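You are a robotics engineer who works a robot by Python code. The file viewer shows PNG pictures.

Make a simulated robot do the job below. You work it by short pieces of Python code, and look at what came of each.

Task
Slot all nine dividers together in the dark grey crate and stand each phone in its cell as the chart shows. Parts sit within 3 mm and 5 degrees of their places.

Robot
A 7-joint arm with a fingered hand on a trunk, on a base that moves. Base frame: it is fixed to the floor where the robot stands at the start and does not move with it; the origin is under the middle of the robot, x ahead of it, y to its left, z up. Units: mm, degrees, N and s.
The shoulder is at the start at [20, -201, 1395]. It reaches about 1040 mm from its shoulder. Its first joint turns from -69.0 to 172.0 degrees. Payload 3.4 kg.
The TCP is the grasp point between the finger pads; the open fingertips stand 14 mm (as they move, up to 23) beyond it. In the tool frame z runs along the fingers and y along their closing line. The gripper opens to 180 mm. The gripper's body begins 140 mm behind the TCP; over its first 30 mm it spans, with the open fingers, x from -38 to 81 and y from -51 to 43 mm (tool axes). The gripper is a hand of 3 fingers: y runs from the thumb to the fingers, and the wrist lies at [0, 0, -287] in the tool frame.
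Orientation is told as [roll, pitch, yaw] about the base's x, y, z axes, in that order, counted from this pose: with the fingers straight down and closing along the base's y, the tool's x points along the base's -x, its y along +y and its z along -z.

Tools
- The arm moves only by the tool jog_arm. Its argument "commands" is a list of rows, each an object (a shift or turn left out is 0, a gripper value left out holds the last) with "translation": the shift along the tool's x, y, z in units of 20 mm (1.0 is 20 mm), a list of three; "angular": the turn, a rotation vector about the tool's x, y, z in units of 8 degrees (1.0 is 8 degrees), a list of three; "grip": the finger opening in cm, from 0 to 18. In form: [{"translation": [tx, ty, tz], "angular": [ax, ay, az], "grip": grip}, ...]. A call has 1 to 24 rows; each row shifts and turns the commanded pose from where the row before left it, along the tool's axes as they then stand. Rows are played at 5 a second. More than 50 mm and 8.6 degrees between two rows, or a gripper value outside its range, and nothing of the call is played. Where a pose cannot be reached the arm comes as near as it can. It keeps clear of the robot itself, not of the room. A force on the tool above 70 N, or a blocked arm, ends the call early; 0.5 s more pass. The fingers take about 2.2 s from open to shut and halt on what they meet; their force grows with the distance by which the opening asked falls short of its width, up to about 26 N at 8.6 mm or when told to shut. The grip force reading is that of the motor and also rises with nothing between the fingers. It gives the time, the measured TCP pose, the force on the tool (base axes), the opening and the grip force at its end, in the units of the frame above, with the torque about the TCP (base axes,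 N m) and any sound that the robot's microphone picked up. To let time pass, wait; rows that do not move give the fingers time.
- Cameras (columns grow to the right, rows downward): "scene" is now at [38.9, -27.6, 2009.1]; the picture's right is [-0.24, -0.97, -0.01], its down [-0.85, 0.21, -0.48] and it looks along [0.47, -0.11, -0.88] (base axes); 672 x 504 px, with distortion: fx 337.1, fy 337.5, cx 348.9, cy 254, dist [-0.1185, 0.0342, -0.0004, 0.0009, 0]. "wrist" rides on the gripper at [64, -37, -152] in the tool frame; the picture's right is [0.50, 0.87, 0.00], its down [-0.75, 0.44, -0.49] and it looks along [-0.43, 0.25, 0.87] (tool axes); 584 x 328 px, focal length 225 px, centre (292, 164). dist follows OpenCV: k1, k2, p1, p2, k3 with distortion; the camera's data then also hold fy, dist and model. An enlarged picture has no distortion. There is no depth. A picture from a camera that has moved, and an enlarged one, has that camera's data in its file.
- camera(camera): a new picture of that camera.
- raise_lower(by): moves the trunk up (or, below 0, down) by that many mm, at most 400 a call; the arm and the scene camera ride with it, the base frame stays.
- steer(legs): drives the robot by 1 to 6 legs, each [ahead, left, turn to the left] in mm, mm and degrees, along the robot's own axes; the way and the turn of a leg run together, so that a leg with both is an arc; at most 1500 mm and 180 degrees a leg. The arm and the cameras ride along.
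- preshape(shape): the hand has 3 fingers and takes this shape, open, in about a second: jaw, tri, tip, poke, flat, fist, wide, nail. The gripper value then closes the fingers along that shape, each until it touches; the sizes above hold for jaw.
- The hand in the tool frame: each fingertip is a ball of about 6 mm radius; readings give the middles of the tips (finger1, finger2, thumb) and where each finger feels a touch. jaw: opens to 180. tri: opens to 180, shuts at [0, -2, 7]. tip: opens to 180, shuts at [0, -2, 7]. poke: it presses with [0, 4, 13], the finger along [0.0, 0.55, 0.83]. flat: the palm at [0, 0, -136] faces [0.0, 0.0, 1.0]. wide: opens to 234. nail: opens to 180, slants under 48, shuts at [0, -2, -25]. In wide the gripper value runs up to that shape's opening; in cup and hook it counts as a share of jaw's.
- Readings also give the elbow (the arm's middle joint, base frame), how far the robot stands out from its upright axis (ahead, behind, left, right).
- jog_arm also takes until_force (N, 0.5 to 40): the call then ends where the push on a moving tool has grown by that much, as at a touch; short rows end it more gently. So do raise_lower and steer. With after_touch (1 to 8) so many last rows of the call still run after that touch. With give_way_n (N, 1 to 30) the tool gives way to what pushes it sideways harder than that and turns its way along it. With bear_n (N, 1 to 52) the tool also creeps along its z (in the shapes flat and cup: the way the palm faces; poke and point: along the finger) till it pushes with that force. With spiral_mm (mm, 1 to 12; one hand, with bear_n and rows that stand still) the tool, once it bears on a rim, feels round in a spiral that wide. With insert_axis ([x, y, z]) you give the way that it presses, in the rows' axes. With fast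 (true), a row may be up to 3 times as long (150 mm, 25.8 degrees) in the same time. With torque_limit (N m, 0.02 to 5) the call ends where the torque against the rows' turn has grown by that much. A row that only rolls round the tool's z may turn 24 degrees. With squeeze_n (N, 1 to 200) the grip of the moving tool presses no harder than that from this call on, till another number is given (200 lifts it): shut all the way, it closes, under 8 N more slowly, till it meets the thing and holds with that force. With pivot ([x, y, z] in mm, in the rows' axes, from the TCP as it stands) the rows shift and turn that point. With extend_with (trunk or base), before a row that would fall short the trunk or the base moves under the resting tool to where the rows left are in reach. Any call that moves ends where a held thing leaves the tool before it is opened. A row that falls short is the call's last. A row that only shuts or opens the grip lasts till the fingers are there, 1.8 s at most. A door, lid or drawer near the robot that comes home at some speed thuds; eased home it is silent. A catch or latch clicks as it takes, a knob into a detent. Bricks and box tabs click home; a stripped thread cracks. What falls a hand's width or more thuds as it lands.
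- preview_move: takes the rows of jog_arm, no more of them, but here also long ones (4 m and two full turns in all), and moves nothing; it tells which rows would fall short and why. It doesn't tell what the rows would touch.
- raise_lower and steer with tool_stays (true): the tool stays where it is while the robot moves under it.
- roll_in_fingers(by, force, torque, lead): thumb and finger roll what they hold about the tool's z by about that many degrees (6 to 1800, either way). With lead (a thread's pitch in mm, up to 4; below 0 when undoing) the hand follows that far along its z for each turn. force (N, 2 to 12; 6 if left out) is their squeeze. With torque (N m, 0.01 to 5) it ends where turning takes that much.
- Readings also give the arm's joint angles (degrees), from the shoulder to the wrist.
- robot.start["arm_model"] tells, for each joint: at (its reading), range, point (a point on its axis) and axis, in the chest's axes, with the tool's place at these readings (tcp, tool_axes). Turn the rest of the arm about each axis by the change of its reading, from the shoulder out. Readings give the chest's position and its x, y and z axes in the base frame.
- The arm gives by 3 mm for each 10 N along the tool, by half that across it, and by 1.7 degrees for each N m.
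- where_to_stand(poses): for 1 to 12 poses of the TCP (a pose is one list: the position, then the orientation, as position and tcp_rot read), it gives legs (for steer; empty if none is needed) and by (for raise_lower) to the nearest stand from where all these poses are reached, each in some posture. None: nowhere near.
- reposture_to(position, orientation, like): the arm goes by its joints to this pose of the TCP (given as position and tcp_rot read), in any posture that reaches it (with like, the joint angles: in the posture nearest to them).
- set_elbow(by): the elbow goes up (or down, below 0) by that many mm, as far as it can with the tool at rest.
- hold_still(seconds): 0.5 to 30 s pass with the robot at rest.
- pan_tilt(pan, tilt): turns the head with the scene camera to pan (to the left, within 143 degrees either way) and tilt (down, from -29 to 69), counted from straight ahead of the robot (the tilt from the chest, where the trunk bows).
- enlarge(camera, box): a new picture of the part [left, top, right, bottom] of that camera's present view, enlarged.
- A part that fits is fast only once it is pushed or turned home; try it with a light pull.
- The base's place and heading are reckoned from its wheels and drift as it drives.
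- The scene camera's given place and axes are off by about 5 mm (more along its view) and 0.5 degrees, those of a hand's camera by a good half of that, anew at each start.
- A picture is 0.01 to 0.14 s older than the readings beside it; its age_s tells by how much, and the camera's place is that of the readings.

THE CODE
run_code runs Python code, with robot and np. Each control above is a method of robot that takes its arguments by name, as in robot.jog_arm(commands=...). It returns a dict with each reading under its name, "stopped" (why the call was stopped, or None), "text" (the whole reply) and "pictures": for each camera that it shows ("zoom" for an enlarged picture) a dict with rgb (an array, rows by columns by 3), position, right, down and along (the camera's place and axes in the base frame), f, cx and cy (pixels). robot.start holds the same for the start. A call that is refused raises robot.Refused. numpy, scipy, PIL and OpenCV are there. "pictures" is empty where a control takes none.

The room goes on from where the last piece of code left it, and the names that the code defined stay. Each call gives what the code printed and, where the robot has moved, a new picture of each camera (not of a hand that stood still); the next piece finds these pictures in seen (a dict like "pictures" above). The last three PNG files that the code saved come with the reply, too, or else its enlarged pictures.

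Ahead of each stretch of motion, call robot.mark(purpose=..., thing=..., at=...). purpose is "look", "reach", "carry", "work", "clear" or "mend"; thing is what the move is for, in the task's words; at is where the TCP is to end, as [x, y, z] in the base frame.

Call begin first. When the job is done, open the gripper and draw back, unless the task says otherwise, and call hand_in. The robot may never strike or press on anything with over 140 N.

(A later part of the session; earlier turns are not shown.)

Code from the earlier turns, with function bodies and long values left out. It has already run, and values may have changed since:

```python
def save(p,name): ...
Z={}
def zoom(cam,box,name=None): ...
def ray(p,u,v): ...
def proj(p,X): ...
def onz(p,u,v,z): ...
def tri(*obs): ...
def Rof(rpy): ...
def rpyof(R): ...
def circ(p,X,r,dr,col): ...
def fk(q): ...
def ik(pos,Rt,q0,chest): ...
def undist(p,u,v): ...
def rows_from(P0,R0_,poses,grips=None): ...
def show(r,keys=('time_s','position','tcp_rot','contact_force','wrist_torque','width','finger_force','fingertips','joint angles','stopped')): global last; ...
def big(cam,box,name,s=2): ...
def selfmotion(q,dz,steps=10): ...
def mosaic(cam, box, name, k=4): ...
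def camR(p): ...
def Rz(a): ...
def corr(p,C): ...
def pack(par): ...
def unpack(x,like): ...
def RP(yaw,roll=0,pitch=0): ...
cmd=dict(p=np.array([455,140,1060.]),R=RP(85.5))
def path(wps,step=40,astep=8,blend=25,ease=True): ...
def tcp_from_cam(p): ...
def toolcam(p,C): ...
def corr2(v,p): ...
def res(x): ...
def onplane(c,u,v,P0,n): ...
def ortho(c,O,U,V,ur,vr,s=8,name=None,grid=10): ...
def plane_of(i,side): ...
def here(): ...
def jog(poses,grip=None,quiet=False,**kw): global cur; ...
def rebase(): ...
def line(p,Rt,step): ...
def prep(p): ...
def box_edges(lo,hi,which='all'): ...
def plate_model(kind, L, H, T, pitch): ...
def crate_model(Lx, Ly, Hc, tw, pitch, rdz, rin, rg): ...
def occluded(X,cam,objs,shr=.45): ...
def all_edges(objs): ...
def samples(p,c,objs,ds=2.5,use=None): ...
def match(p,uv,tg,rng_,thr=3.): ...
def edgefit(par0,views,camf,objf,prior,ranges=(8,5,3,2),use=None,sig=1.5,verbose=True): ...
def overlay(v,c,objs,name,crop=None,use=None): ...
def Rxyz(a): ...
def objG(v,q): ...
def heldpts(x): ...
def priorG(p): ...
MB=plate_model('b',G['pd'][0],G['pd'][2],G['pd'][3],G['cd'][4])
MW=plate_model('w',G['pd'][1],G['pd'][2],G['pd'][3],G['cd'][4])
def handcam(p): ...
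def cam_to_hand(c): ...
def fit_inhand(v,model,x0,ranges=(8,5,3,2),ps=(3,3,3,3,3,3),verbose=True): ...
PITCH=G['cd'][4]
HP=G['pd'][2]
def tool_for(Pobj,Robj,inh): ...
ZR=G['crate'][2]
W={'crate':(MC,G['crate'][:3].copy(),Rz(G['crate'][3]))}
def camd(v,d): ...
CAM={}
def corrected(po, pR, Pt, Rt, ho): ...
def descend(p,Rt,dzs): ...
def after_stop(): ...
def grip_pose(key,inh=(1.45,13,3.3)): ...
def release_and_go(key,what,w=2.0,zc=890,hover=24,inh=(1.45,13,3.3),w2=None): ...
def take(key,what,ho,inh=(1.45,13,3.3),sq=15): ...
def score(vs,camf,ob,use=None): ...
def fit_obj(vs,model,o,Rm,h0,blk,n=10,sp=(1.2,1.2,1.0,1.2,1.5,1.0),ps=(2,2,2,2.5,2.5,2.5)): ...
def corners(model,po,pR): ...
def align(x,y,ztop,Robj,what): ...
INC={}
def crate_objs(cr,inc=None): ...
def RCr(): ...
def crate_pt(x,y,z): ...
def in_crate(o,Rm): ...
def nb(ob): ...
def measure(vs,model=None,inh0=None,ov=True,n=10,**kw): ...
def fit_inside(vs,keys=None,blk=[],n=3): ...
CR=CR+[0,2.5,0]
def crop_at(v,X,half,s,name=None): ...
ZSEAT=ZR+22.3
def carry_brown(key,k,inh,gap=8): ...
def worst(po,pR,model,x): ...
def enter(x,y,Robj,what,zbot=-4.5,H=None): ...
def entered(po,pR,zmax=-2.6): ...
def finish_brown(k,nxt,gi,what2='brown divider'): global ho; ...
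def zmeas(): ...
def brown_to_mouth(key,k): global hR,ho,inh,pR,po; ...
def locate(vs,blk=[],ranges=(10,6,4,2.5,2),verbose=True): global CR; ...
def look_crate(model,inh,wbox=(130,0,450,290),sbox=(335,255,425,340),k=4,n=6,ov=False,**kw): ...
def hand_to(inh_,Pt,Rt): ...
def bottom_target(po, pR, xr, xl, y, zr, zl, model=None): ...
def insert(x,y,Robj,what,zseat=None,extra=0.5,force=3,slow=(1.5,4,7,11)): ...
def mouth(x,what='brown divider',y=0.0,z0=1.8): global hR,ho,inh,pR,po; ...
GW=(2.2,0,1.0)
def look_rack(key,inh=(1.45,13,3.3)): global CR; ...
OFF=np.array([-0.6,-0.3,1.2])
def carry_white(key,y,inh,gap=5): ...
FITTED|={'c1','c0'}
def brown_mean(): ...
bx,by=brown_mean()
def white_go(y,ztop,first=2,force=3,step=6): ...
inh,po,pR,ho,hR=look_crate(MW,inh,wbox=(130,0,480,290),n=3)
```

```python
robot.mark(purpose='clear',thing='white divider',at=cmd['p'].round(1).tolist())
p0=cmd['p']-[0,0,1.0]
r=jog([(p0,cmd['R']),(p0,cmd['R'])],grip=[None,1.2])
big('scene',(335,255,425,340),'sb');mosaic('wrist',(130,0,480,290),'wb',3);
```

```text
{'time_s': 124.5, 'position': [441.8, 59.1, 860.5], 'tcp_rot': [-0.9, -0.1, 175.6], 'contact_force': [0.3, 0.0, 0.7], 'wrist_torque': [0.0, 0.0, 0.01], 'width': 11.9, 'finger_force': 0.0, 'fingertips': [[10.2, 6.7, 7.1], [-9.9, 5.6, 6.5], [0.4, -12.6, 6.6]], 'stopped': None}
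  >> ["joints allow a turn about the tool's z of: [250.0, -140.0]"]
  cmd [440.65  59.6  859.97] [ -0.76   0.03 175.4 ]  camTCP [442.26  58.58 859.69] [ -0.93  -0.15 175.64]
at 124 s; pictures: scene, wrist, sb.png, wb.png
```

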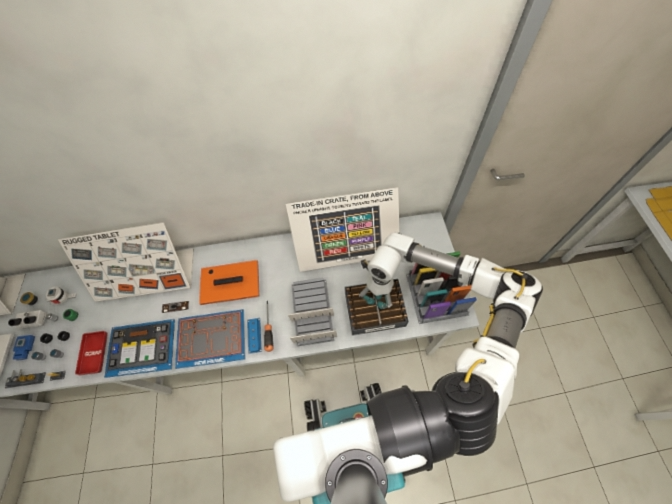

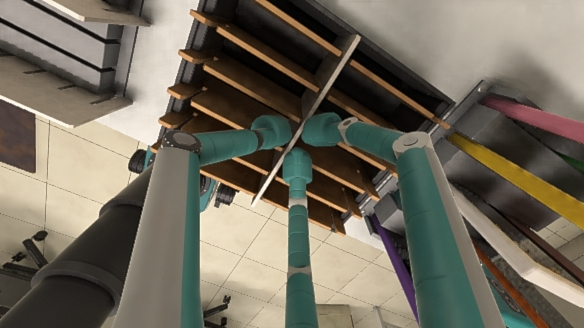

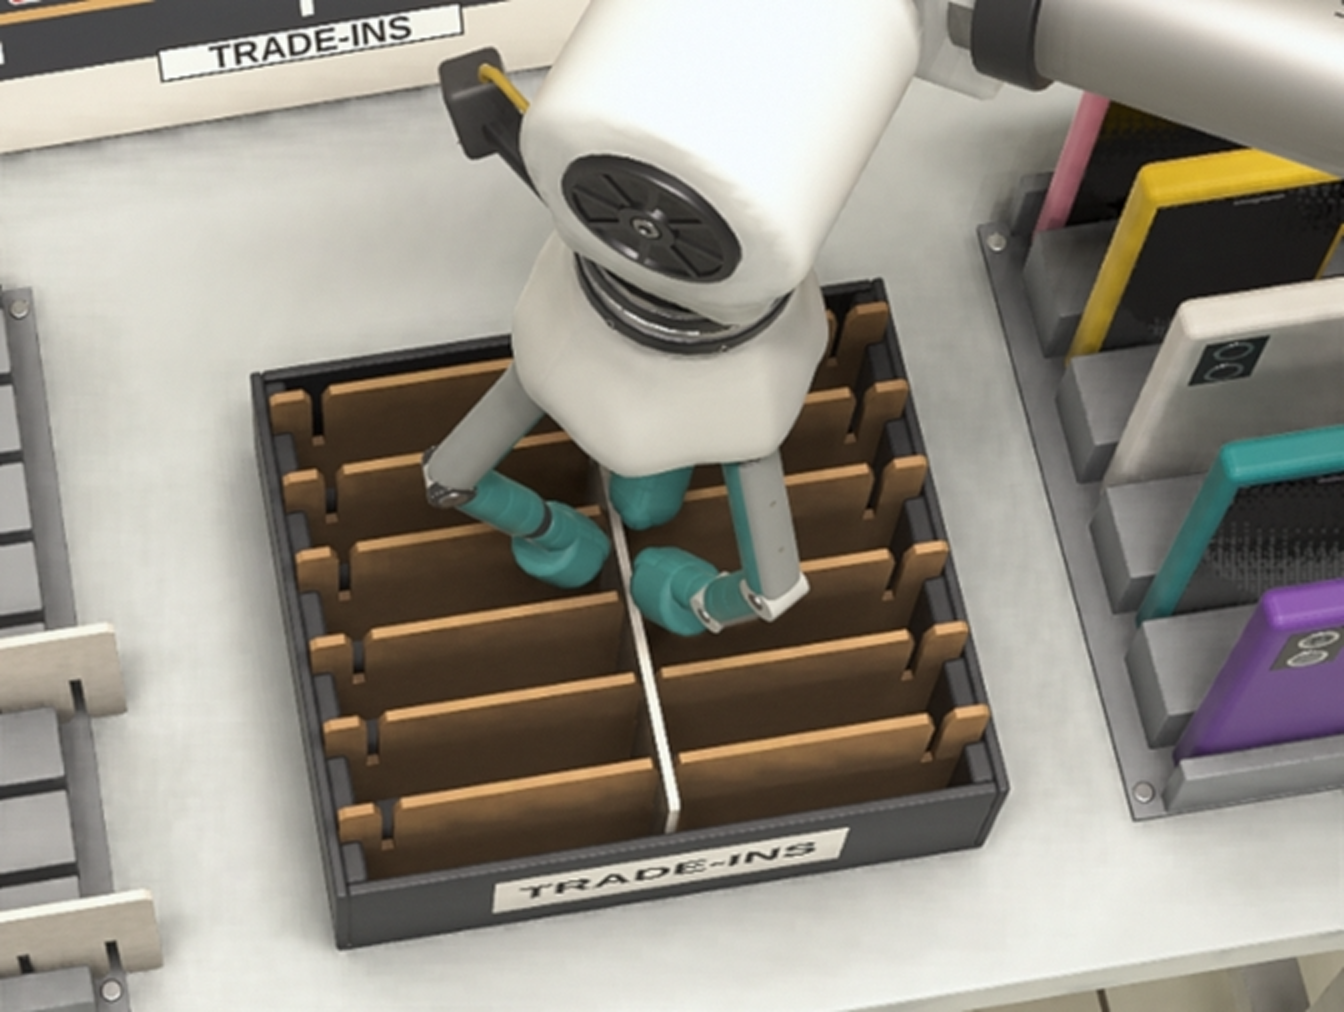

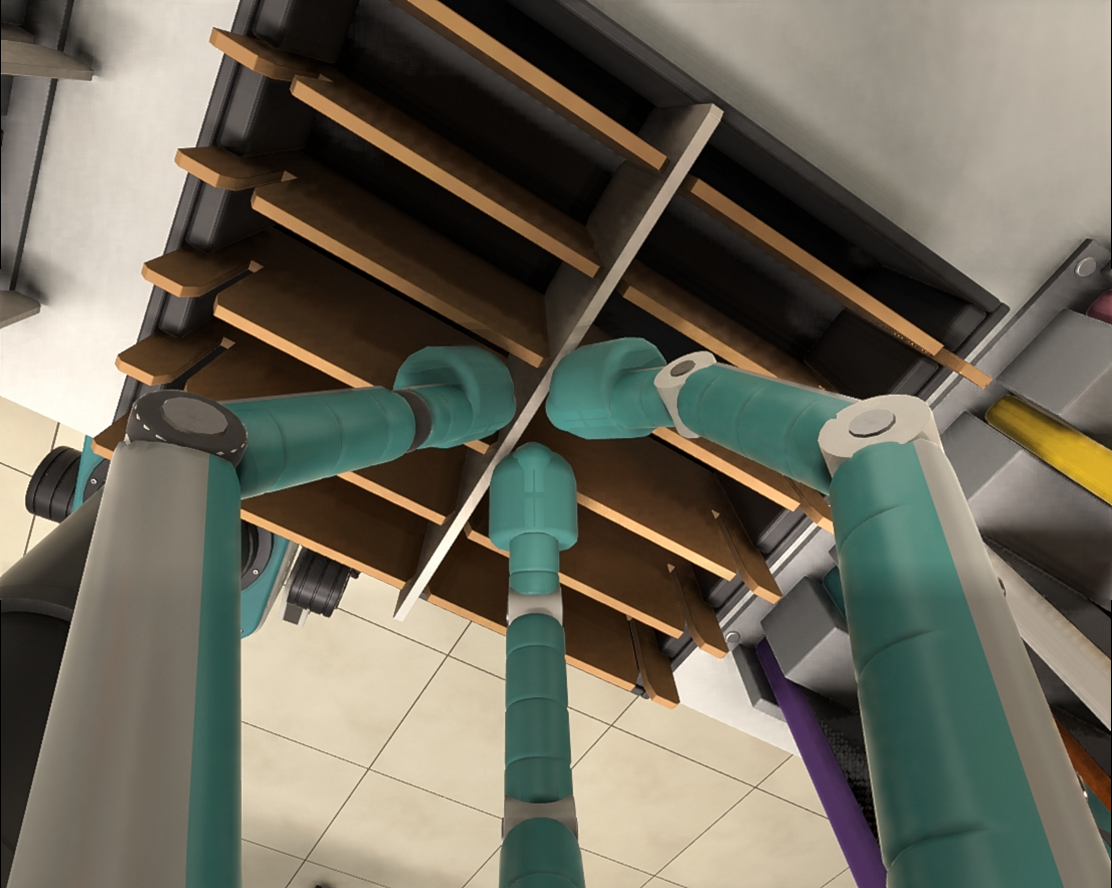

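```python
INC['wM']=(MW,np.array([0,.4,22.3,0,0,90.]))
def joint(vs,keys=None,blk=[],ranges=(8,5,3,2),free=(0,1,2,3,4,5),ps=(1,1,1.5,.5,.7,.4)):
    """cameras, crate and the things in it, together"""
    global CR
    keys=keys or list(INC);free=list(free);cr0=CR.copy();stat=list(W.values());x0=np.array([INC[k][1][free] for k in keys]);_c={}
    def inc(q):
        d=dict(INC)
        for k,x in zip(keys,q['x']):
            p=INC[k][1].copy();p[free]=x;d[k]=(INC[k][0],p)
        return d
    def of(v,q):
        key=q['cr'].tobytes()+q['x'].tobytes()
        if key not in _c:
            if len(_c)>3:_c.clear()
            _c[key]=crate_objs(q['cr'],inc(q))+stat+blk
        return _c[key]
    sg=np.array([[1,1,1,.1,.1,.1] if Z[v]['cam']=='wrist' else [.7,.7,.7,.03,.03,.03] for v in vs])
    cf=lambda v,q:camd(v,q['d'][vs.index(v)])
    p,sd=edgefit(dict(cr=cr0,d=np.zeros((len(vs),6)),x=x0),vs,cf,of,lambda q:np.r_[(q['cr']-cr0)/[2,2,.7],(q['d']/sg).ravel(),((q['x']-x0)/np.array(ps)[free]).ravel()],ranges=ranges,verbose=False)
    print('fit',score(vs,lambda v:cf(v,p),of(None,p))[1],'crate',p['cr'],p['cr']-cr0,p['d'].round(2).tolist())
    INC.update(inc(p));CR=p['cr']
    for i,v in enumerate(vs):CAM[v]=cf(v,p)
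    for k in keys:print('  ',k,INC[k][1])
CR=np.array([441.32,60.45,-4.43])
joint(['wb','sb']);FITTED.add('wM')
```

```text
fit [(0.68, 1699), (0.71, 2436)] crate [441.43  60.52  -4.44] [ 0.11  0.07 -0.01] [[-1.12, 1.38, 0.56, 0.02, 0.05, -0.06], [0.38, -0.18, -0.13, 0.02, -0.0, 0.0]]
   c5 [65.1   0.56 26.33  0.38 -1.17  0.14]
   c4 [37.69  0.89 27.88  0.16 -1.73  0.05]
   c3 [12.5   0.75 26.85  0.04 -1.04 -0.01]
   c2 [-14.04   0.55  22.06   0.02  -0.07  -0.01]
   c1 [-40.25   0.53  22.07  -0.04  -0.05  -0.  ]
   c0 [-67.11   0.54  22.14  -0.01   0.27   0.13]
   wM [-0.04  0.51 22.09  0.06 -0.05 89.93]
at 124 s; pictures: none, as the robot has not moved
```

```python
for k in range(6): INC['c%d'%k]=(MB,np.array([(k-2.5)*PITCH,.55,22.2,0,0,0.]))
joint(['wb','sb'],free=(0,1),ranges=(5,3,2))
fit_inside(['wb','sb'],n=5)
for i,v in enumerate(['wb','sb']):overlay(v,CAM[v],crate_objs(CR),'ov%d'%i)
```

```text
fit [(0.79, 1739), (0.72, 2433)] crate [441.42  60.55  -4.43] [-0.01  0.03  0.01] [[-1.56, 1.55, 0.78, -0.0, -0.07, -0.04], [0.52, -0.27, -0.34, 0.02, 0.0, -0.0]]
   c5 [66.77  0.39 22.2   0.    0.    0.  ]
   c4 [39.84  0.4  22.2   0.    0.    0.  ]
   c3 [14.14  0.28 22.2   0.    0.    0.  ]
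   c2 [-14.08   0.58  22.2    0.     0.     0.  ]
   c1 [-40.29   0.53  22.2    0.     0.     0.  ]
   c0 [-67.12   0.53  22.2    0.     0.     0.  ]
   wM [-0.06  0.53 22.09  0.06 -0.05 89.93]
     177 [(0.87, 222), (0.52, 226)] [66.76  0.37 22.32  0.05 -0.01 -0.01]
     176 [(0.87, 222), (0.52, 227)] [66.76  0.43 22.29  0.16 -0.05  0.01]
     166 [(0.83, 222), (0.52, 225)] [66.76  0.4  22.28  0.14 -0.15  0.01]
     180 [(0.76, 265), (0.56, 224)] [39.87  0.39 22.24  0.05  0.13  0.01]
     179 [(0.76, 265), (0.56, 224)] [39.87  0.39 22.24  0.05  0.13  0.01]
     179 [(0.76, 265), (0.56, 224)] [39.87  0.39 22.24  0.05  0.13  0.01]
     212 [(0.92, 193), (0.85, 169)] [14.16  0.37 22.26  0.04  0.78 -0.01]
     212 [(0.92, 193), (0.85, 169)] [14.16  0.37 22.26  0.04  0.78 -0.01]
     212 [(0.92, 193), (0.85, 169)] [14.16  0.37 22.26  0.04  0.78 -0.01]
     240 [(0.83, 190), (0.86, 249)] [-14.11   0.31  22.15   0.02  -1.92  -0.03]
     240 [(0.82, 190), (0.86, 249)] [-14.11   0.31  22.15   0.02  -1.92  -0.03]
     239 [(0.82, 190), (0.86, 249)] [-14.11   0.31  22.15   0.02  -1.92  -0.03]
     239 [(0.8, 160), (0.86, 284)] [-40.3    0.54  22.16  -0.02  -0.05  -0.01]
     239 [(0.8, 160), (0.86, 284)] [-40.3    0.54  22.16  -0.02  -0.05  -0.01]
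     239 [(0.8, 160), (0.86, 284)] [-40.29   0.54  22.16  -0.02  -0.05  -0.01]
     211 [(0.76, 172), (0.87, 231)] [-67.13   0.55  22.19   0.     0.28   0.13]
     211 [(0.76, 172), (0.87, 231)] [-67.13   0.55  22.19   0.     0.26   0.13]
     211 [(0.76, 172), (0.87, 231)] [-67.13   0.55  22.19   0.     0.26   0.13]
     129 [(0.95, 173), (0.39, 170)] [-0.06  0.51 21.99  0.02 -0.06 89.92]
     129 [(0.95, 173), (0.39, 170)] [-0.06  0.51 21.97  0.03 -0.06 89.92]
     129 [(0.95, 173), (0.39, 170)] [-0.06  0.51 21.97  0.03 -0.06 89.92]
at 124 s; pictures: ov0.png, ov1.png
```

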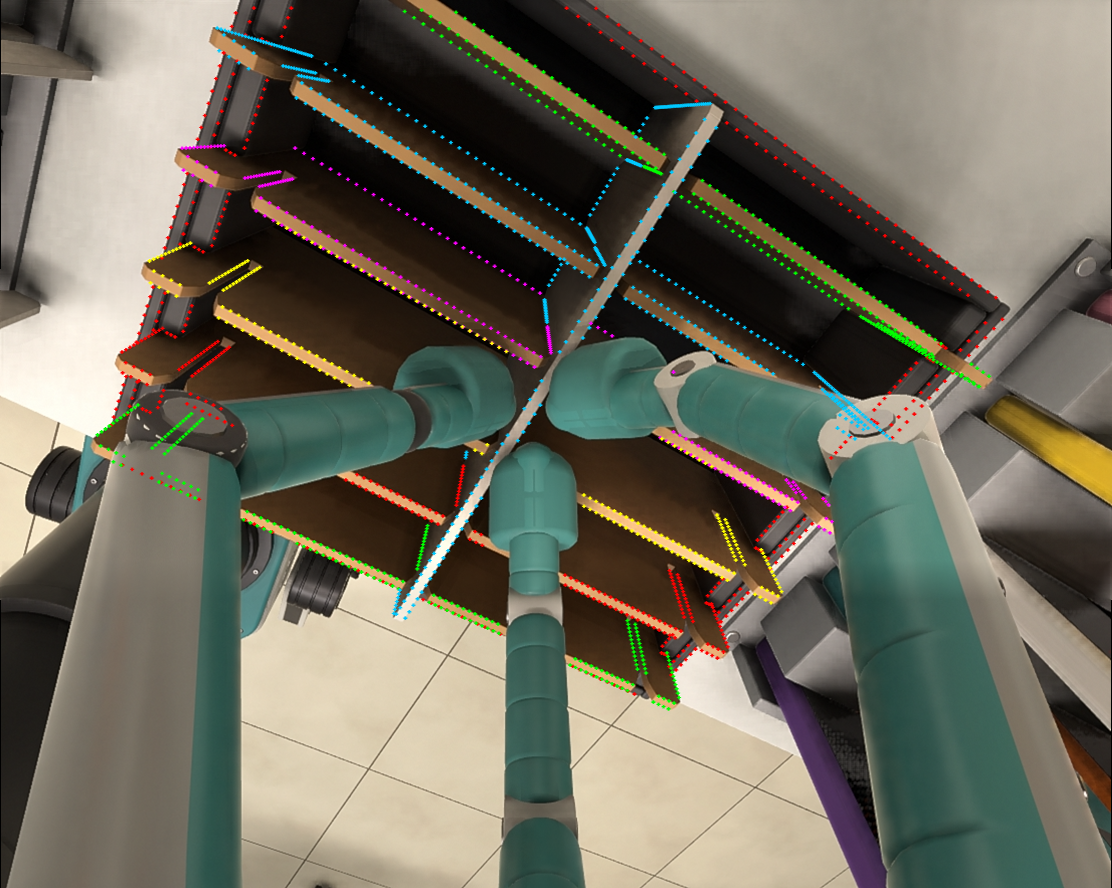

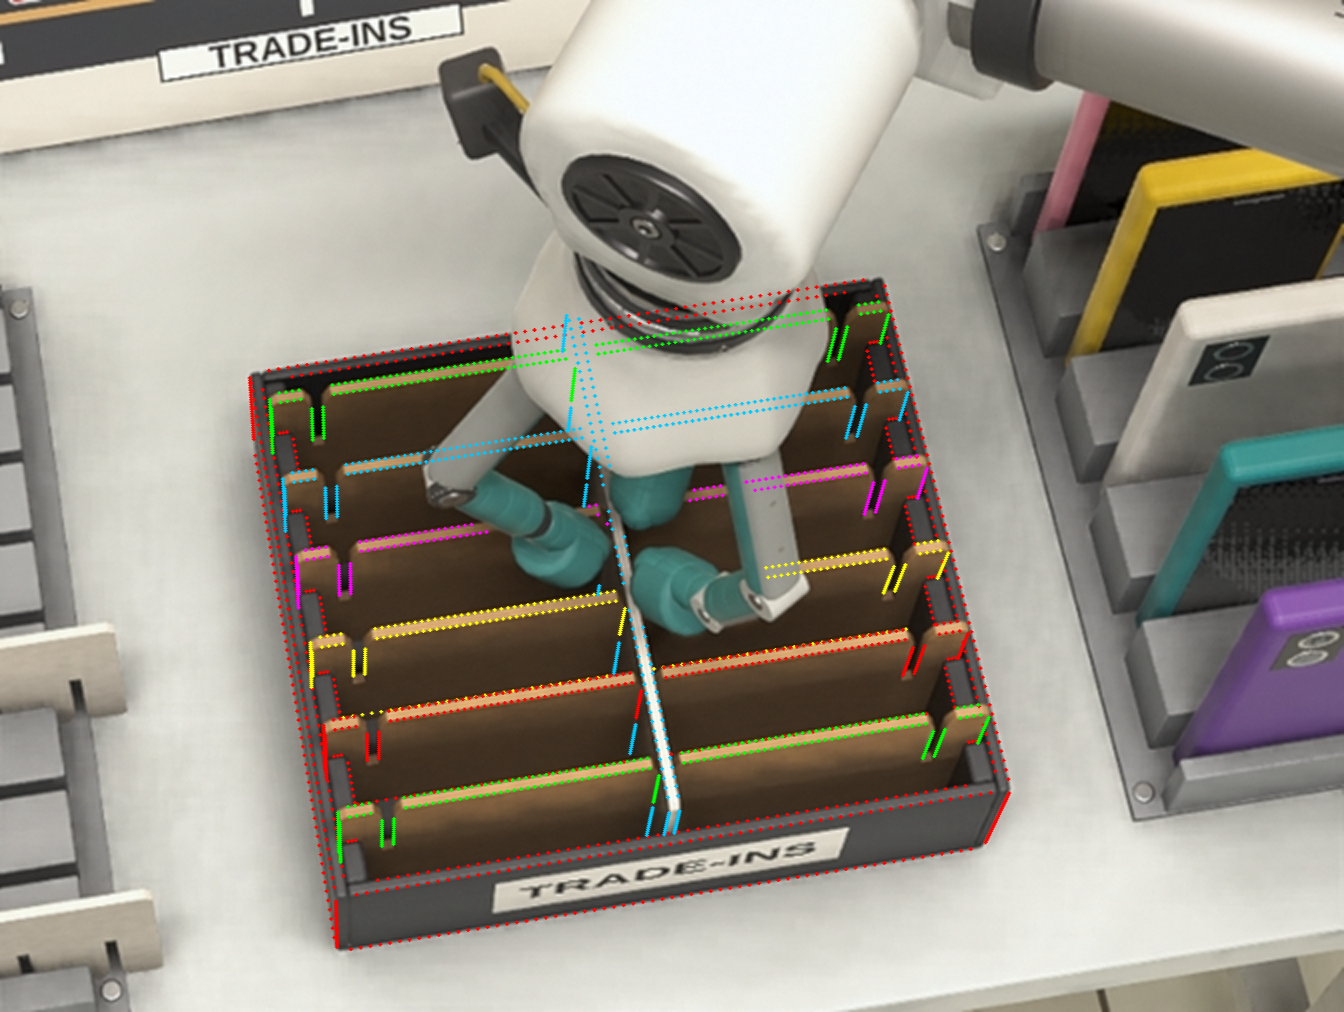

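```python
INC['c2'][1][4]=-.4;INC['c2'][1][1]=.55
def go_to(key,what,inh,zc=890,hover=24,w=None,off=None):
    g,Rg=grip_pose(key,inh);g=g-(OFF if off is None else off);p0,R0c=cmd['p'].copy(),cmd['R']
    robot.mark(purpose='reach',thing=what,at=g.round(1).tolist())
    ps=path([(p0+[0,0,15],R0c),(np.r_[p0[:2],zc],R0c),(np.r_[g[:2],zc],Rg),(g+[0,0,hover],Rg)],blend=16,step=40)
    return jog(ps,grip=[None,None]+[w]*(len(ps)-2))
GW=(2.2,1.0,1.2)
go_to('r4','white divider',GW,w=1.6);ho=look_rack('r4',GW)
if take('r4','white divider',ho,inh=GW):
    inh=np.array([1.2,0,1.0,0,0,0.0])
    carry_white('r4',-83.8,inh,gap=8)
    inh,po,pR,ho,hR=look_crate(MW,inh,wbox=(100,0,450,290),n=8,ov=True)
```

```text
{'time_s': 128.1, 'position': [460.3, 298.6, 869.1], 'tcp_rot': [0.2, 0.0, 85.5], 'contact_force': [0.5, 0.4, -0.5], 'wrist_torque': [-0.01, 0.01, 0.01], 'width': 17.3, 'finger_force': 0.1, 'fingertips': [[12.1, 7.4, 7.6], [-12.0, 6.9, 6.5], [0.1, -15.3, 7.2]], 'stopped': None}
  >> ["joints allow a turn about the tool's z of: [130.0, -240.0]"]
  cmd [460.2  298.49 867.87] [ 0.    0.   85.58]  camTCP [460.2  298.92 868.98] [ 0.25 -0.02 85.48]
crate [441.93  60.4   -4.17] moved [ 0.5  -0.15  0.26] fit [(0.86, 599)] cam shifts [[-0.08, -1.48, 0.43, -0.07, 0.01, -0.04]]
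hand-cmd [-0.05 -1.22  1.47] to go [ -0.55   0.92 -24.27]
{'time_s': 129.6, 'position': [460.1, 298.3, 844.7], 'tcp_rot': [0.3, 0.0, 85.6], 'contact_force': [-0.3, -0.4, 0.0], 'wrist_torque': [0.0, -0.04, -0.04], 'width': 17.3, 'finger_force': 0.1, 'fingertips': [[12.1, 7.4, 7.6], [-12.0, 6.9, 6.5], [0.1, -15.3, 7.2]], 'stopped': None}
  >> ["joints allow a turn about the tool's z of: [130.0, -240.0]"]
  cmd [459.65 299.41 843.6 ] [ 0.    0.   85.58]  camTCP [458.44 298.84 845.49] [ 0.23 -0.03 85.5 ]
{'time_s': 130.9, 'position': [460.1, 298.2, 844.4], 'tcp_rot': [0.2, 0.0, 85.6], 'contact_force': [-0.8, -0.1, -0.5], 'wrist_torque': [-0.03, -0.02, 0.0], 'width': 3.6, 'finger_force': 14.9, 'fingertips': [[4.2, 3.1, 6.0], [-4.2, 2.9, 7.2], [0.6, -6.8, 5.8]], 'stopped': None}
  >> ['mean force: [-0.28, 0.19, -0.01]', 'touch: [-, -, [-0.6, -3.8, 6.1]]', "joints allow a turn about the tool's z of: [130.0, -240.0]"]
  cmd [459.65 299.41 843.6 ] [ 0.    0.   85.58]  camTCP [458.4  298.65 845.18] [ 0.21 -0.04 85.48]
19 every row is in reach
{'time_s': 135.3, 'position': [433.9, -25.1, 932.6], 'tcp_rot': [0.1, 0.0, 175.6], 'contact_force': [1.0, -0.2, -1.1], 'wrist_torque': [0.0, -0.01, 0.0], 'width': 4.1, 'finger_force': 15.3, 'fingertips': [[4.2, 3.1, 6.0], [-4.2, 2.9, 7.2], [0.6, -6.8, 5.8]], 'stopped': None}
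  >> ['touch: [-, -, [0.1, -3.5, 5.3]]', "joints allow a turn about the tool's z of: [220.0, -120.0]"]
  cmd [434.26 -24.7  934.64] [  0.     0.   175.57]  camTCP [433.04 -25.57 932.63] [  0.16  -0.02 175.57]
crate [441.49  60.55  -4.44] moved [ 0.06  0.   -0.01] fit [(0.74, 1363), (0.71, 2172)] cam shifts [[-0.58, 1.37, 0.96, 0.12, -0.02, -0.02], [0.3, -0.21, -0.25, 0.02, -0.01, -0.0]]
     279 [(0.92, 271), (0.66, 304)] [ 1.65  1.53  1.44 -0.67 -1.27 -0.76]
     278 [(0.92, 271), (0.66, 304)] [ 1.64  1.53  1.43 -0.66 -1.27 -0.76]
     278 [(0.92, 271), (0.66, 304)] [ 1.65  1.53  1.44 -0.67 -1.26 -0.76]
hand-cmd [-1.74  0.85 -1.15] object in crate frame [ -3.94 -83.19 108.61] [-0.66 -1.23 89.23]
bottom corner [ 78.63 -82.62  30.55]
bottom corner [-84.65 -80.39  28.67]
at 135 s; pictures: scene, wrist, sb.png, ov0.png, ov1.png
```

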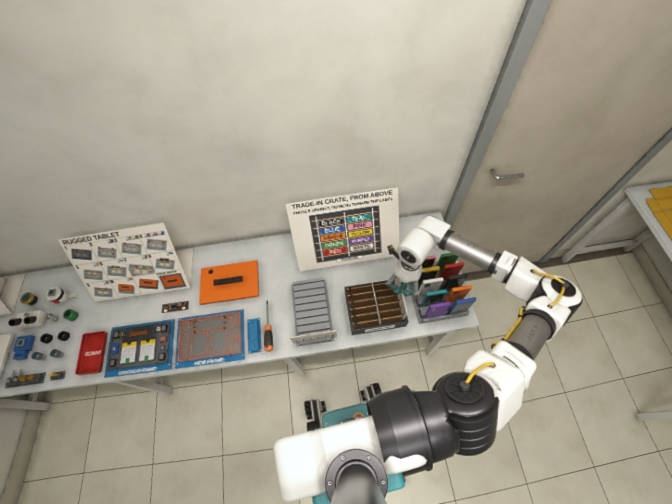

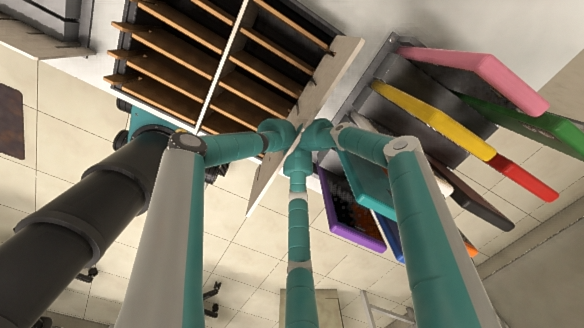

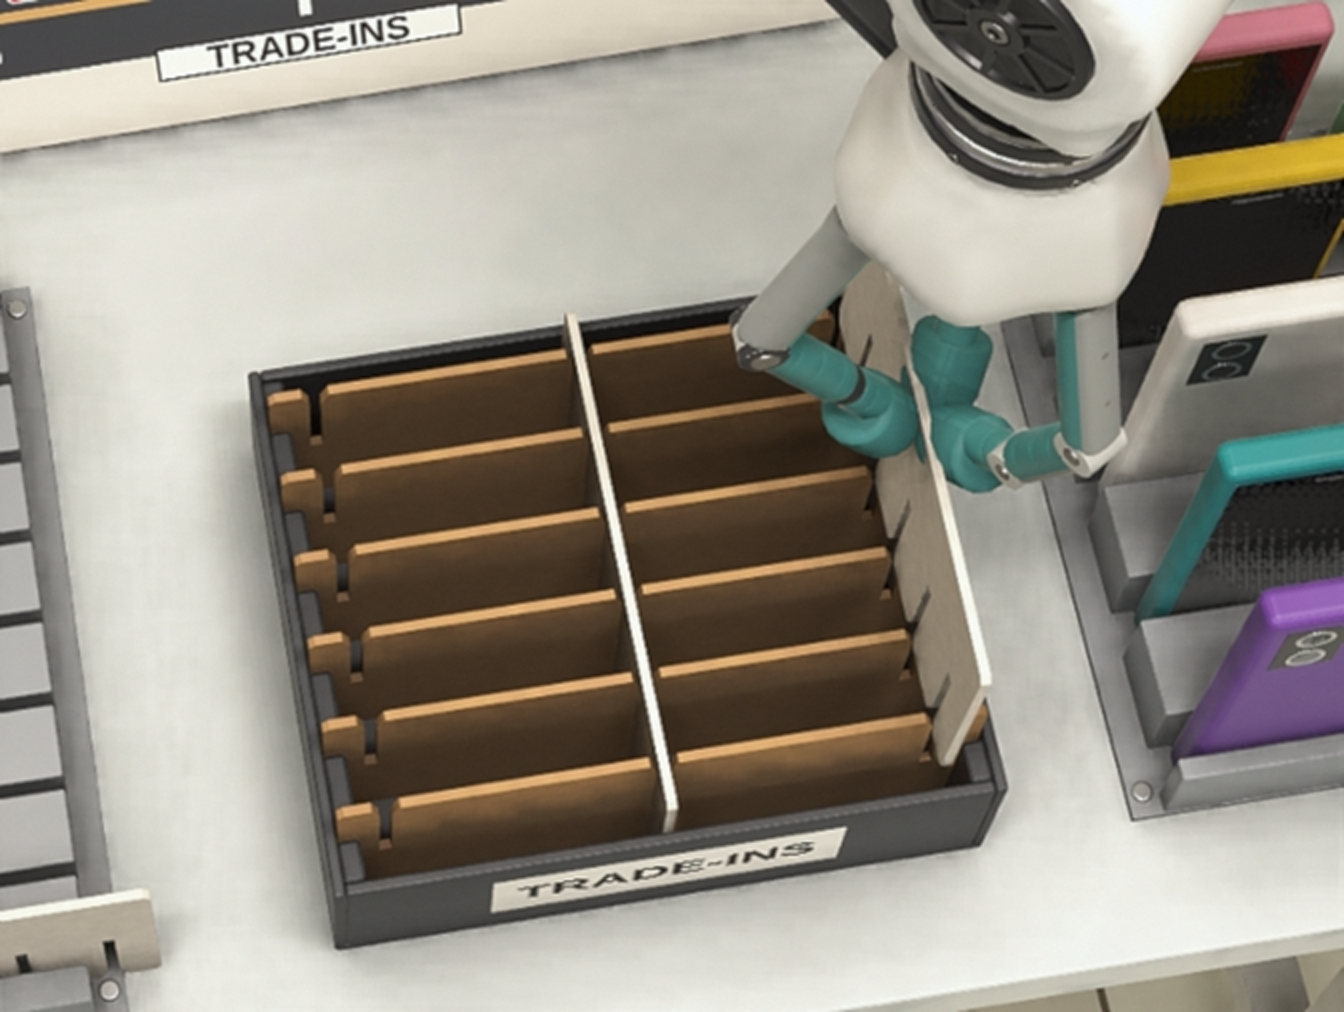

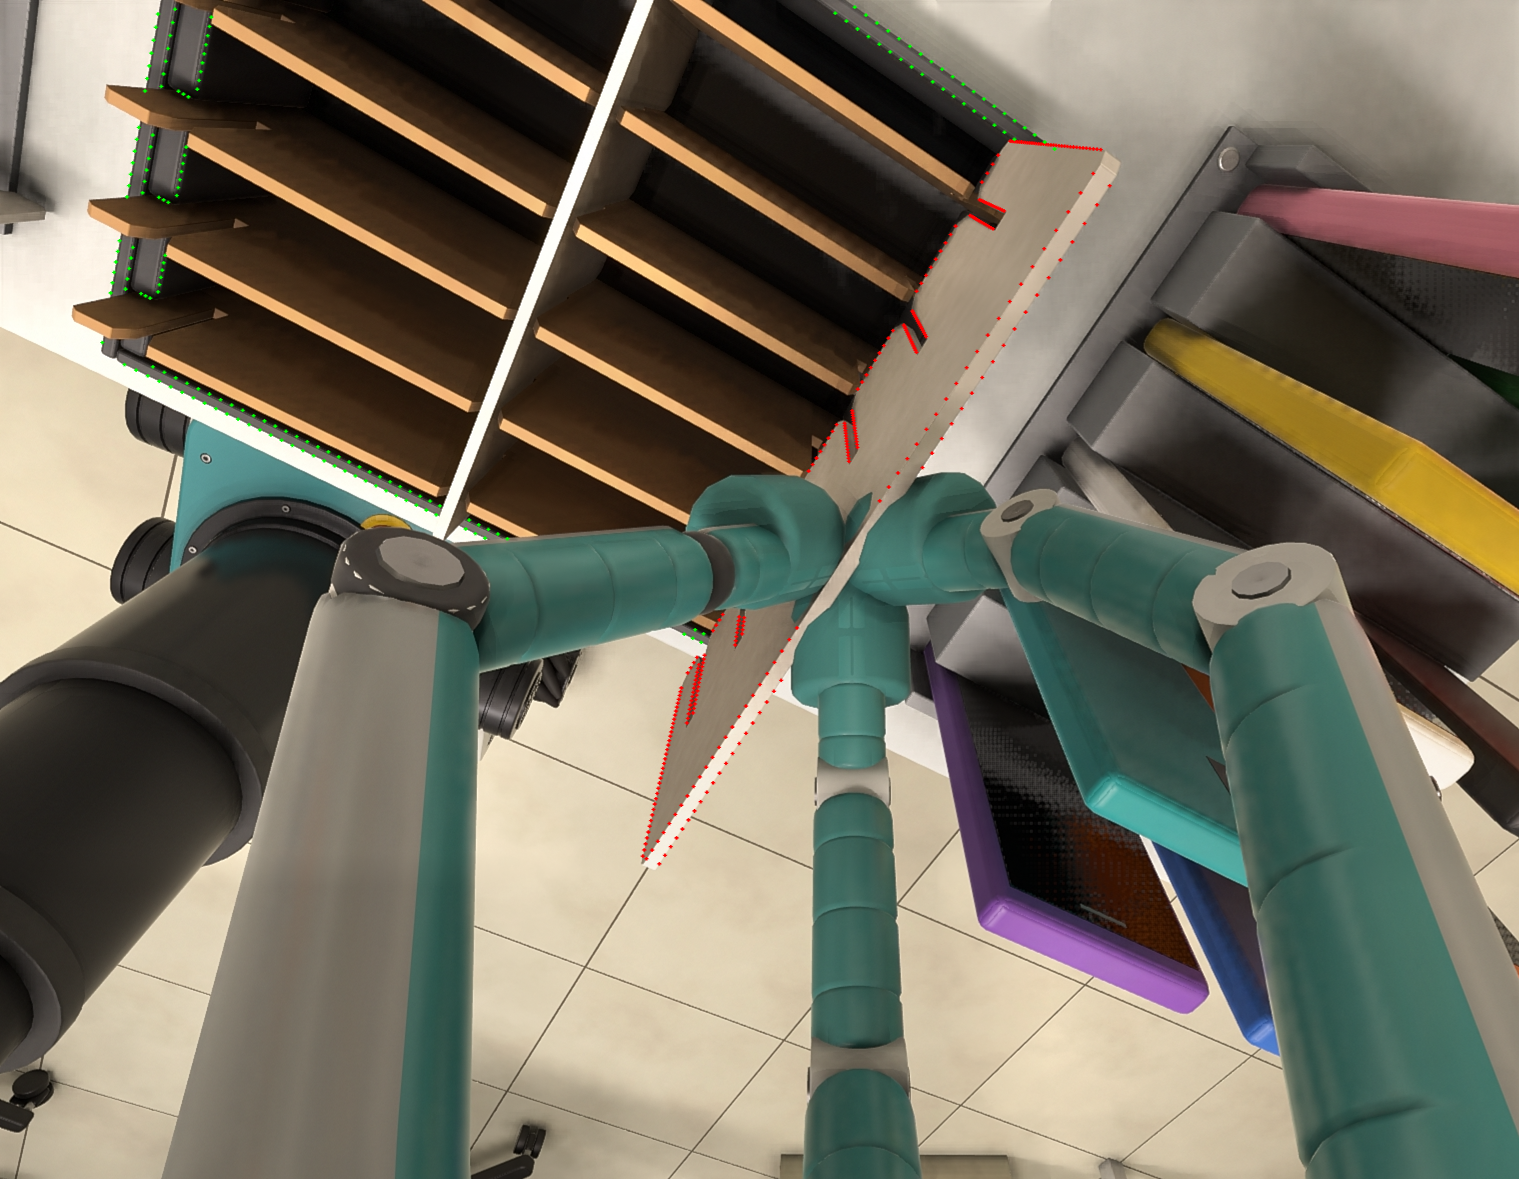

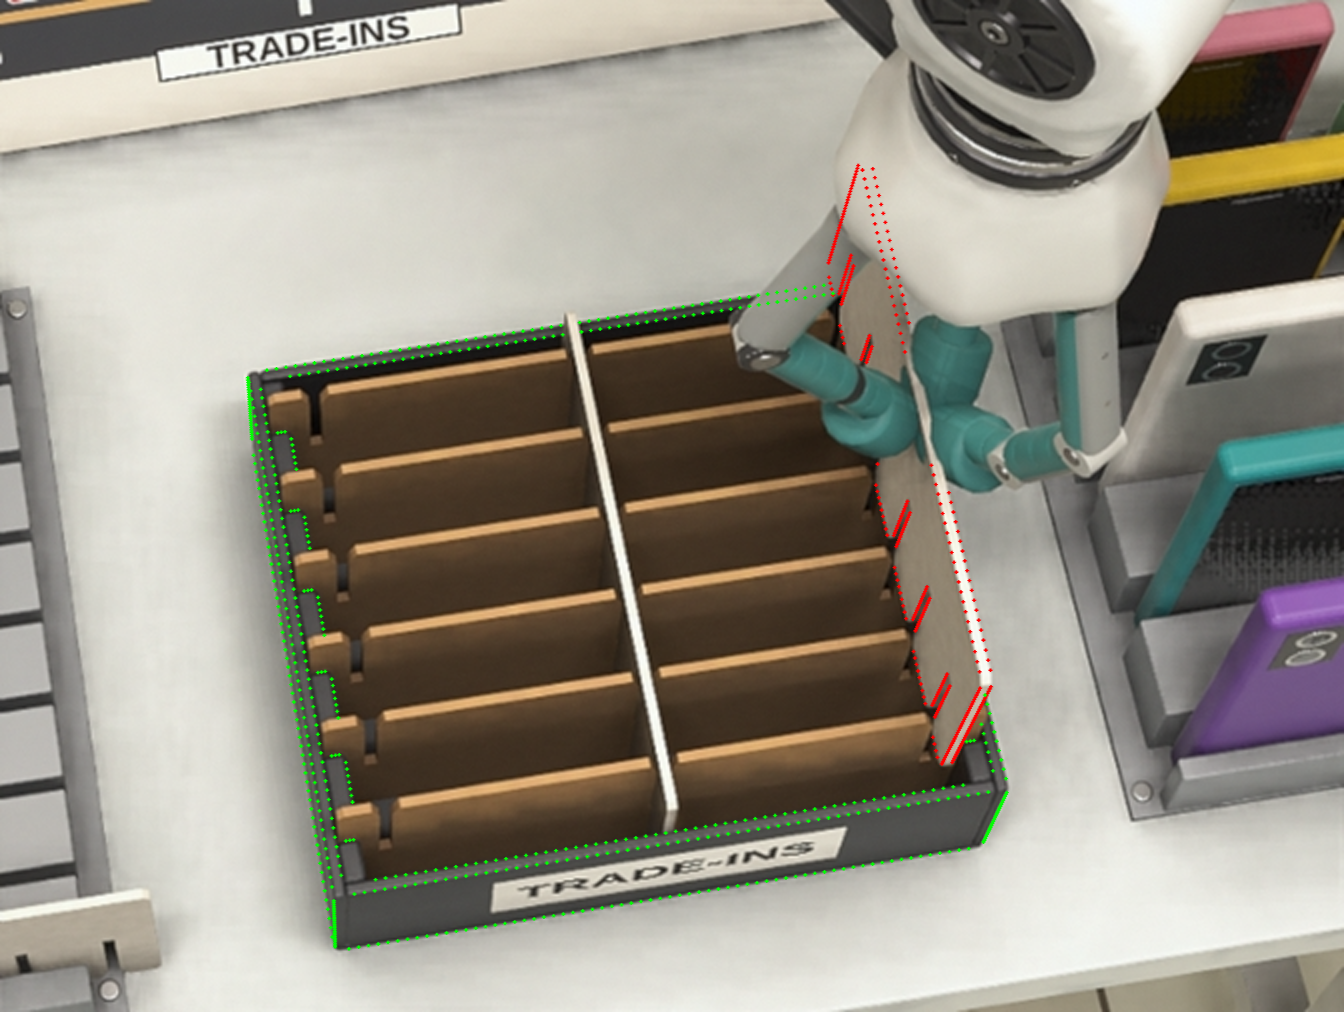

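```python
def keep(cam,box,name,src,k=4):
    (mosaic(cam,box,name,k) if cam=='wrist' else big(cam,box,name))
    CAM[name]={**Z[name],**{a:CAM[src][a] for a in('position','right','down','along')}}
keep('wrist',(300,15,584,280),'wph2','wb')
def white_go(y,ztop,gapz=2,force=3,step=6):
    bx,by=brown_mean();z0=zmeas()
    p1,R1=corrected(po,pR,crate_pt(bx*.5,y+by,po[2]),RCr()@Rz(90),ho);D=po[2]-ztop;print('shift',p1-cmd['p'],rpyof(R1))
    robot.mark(purpose='carry',thing='white divider',at=(p1-[0,0,D]).round(1).tolist())
    n=max(2,int(np.ceil((D-gapz)/step)))
    r=jog(descend(p1,R1,[gapz*.4,gapz]+list(np.linspace(gapz,D,n+1)[1:])),until_force=force)
    if r['stopped']:after_stop()
    print('went',z0-zmeas(),'of',D);return not r['stopped']
white_go(-84.3,ZR+3.5+HP,gapz=3)
inh,po,pR,ho,hR=look_crate(MW,inh,wbox=(100,0,450,290),n=3)
```

```text
shift [ 3.82 -0.96  0.02] [  1.22  -0.68 176.34]
{'time_s': 137.1, 'position': [437.5, -26.1, 907.5], 'tcp_rot': [1.0, -0.7, 176.1], 'contact_force': [-0.4, -1.0, 0.3], 'wrist_torque': [0.01, 0.02, 0.03], 'width': 4.1, 'finger_force': 14.9, 'fingertips': [[4.2, 3.1, 6.0], [-4.2, 2.9, 7.2], [0.6, -6.8, 5.8]], 'stopped': None}
  >> ['touch: [-, -, [-0.3, -4.2, 5.7]]', "joints allow a turn about the tool's z of: [240.0, -120.0]"]
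  cmd [438.08 -25.65 908.57] [  1.22  -0.68 176.34]  camTCP [437.5  -26.85 908.17] [  1.01  -0.79 176.16]
went 24.778174605078675 of 26.085660228471397
crate [441.56  60.62  -4.43] moved [0.07 0.07 0.  ] fit [(0.69, 1240), (0.7, 2124)] cam shifts [[-1.16, 2.18, -0.34, 0.09, -0.21, -0.1], [0.39, -0.17, -0.65, 0.01, -0.01, 0.01]]
     259 [(0.9, 261), (0.66, 289)] [ 1.69  1.45  1.84 -0.41 -1.29 -0.79]
     259 [(0.9, 261), (0.66, 289)] [ 1.69  1.45  1.85 -0.41 -1.29 -0.79]
     258 [(0.9, 261), (0.66, 289)] [ 1.69  1.45  1.85 -0.4  -1.29 -0.79]
hand-cmd [-1.25  1.32 -1.03] object in crate frame [  0.4  -83.36  83.06] [ 0.17 -0.38 89.7 ]
bottom corner [ 81.83 -83.26   3.8 ]
bottom corner [-81.48 -82.4    4.28]
at 137 s; pictures: scene, wrist, wph2.png, wb.png, sb.png
```

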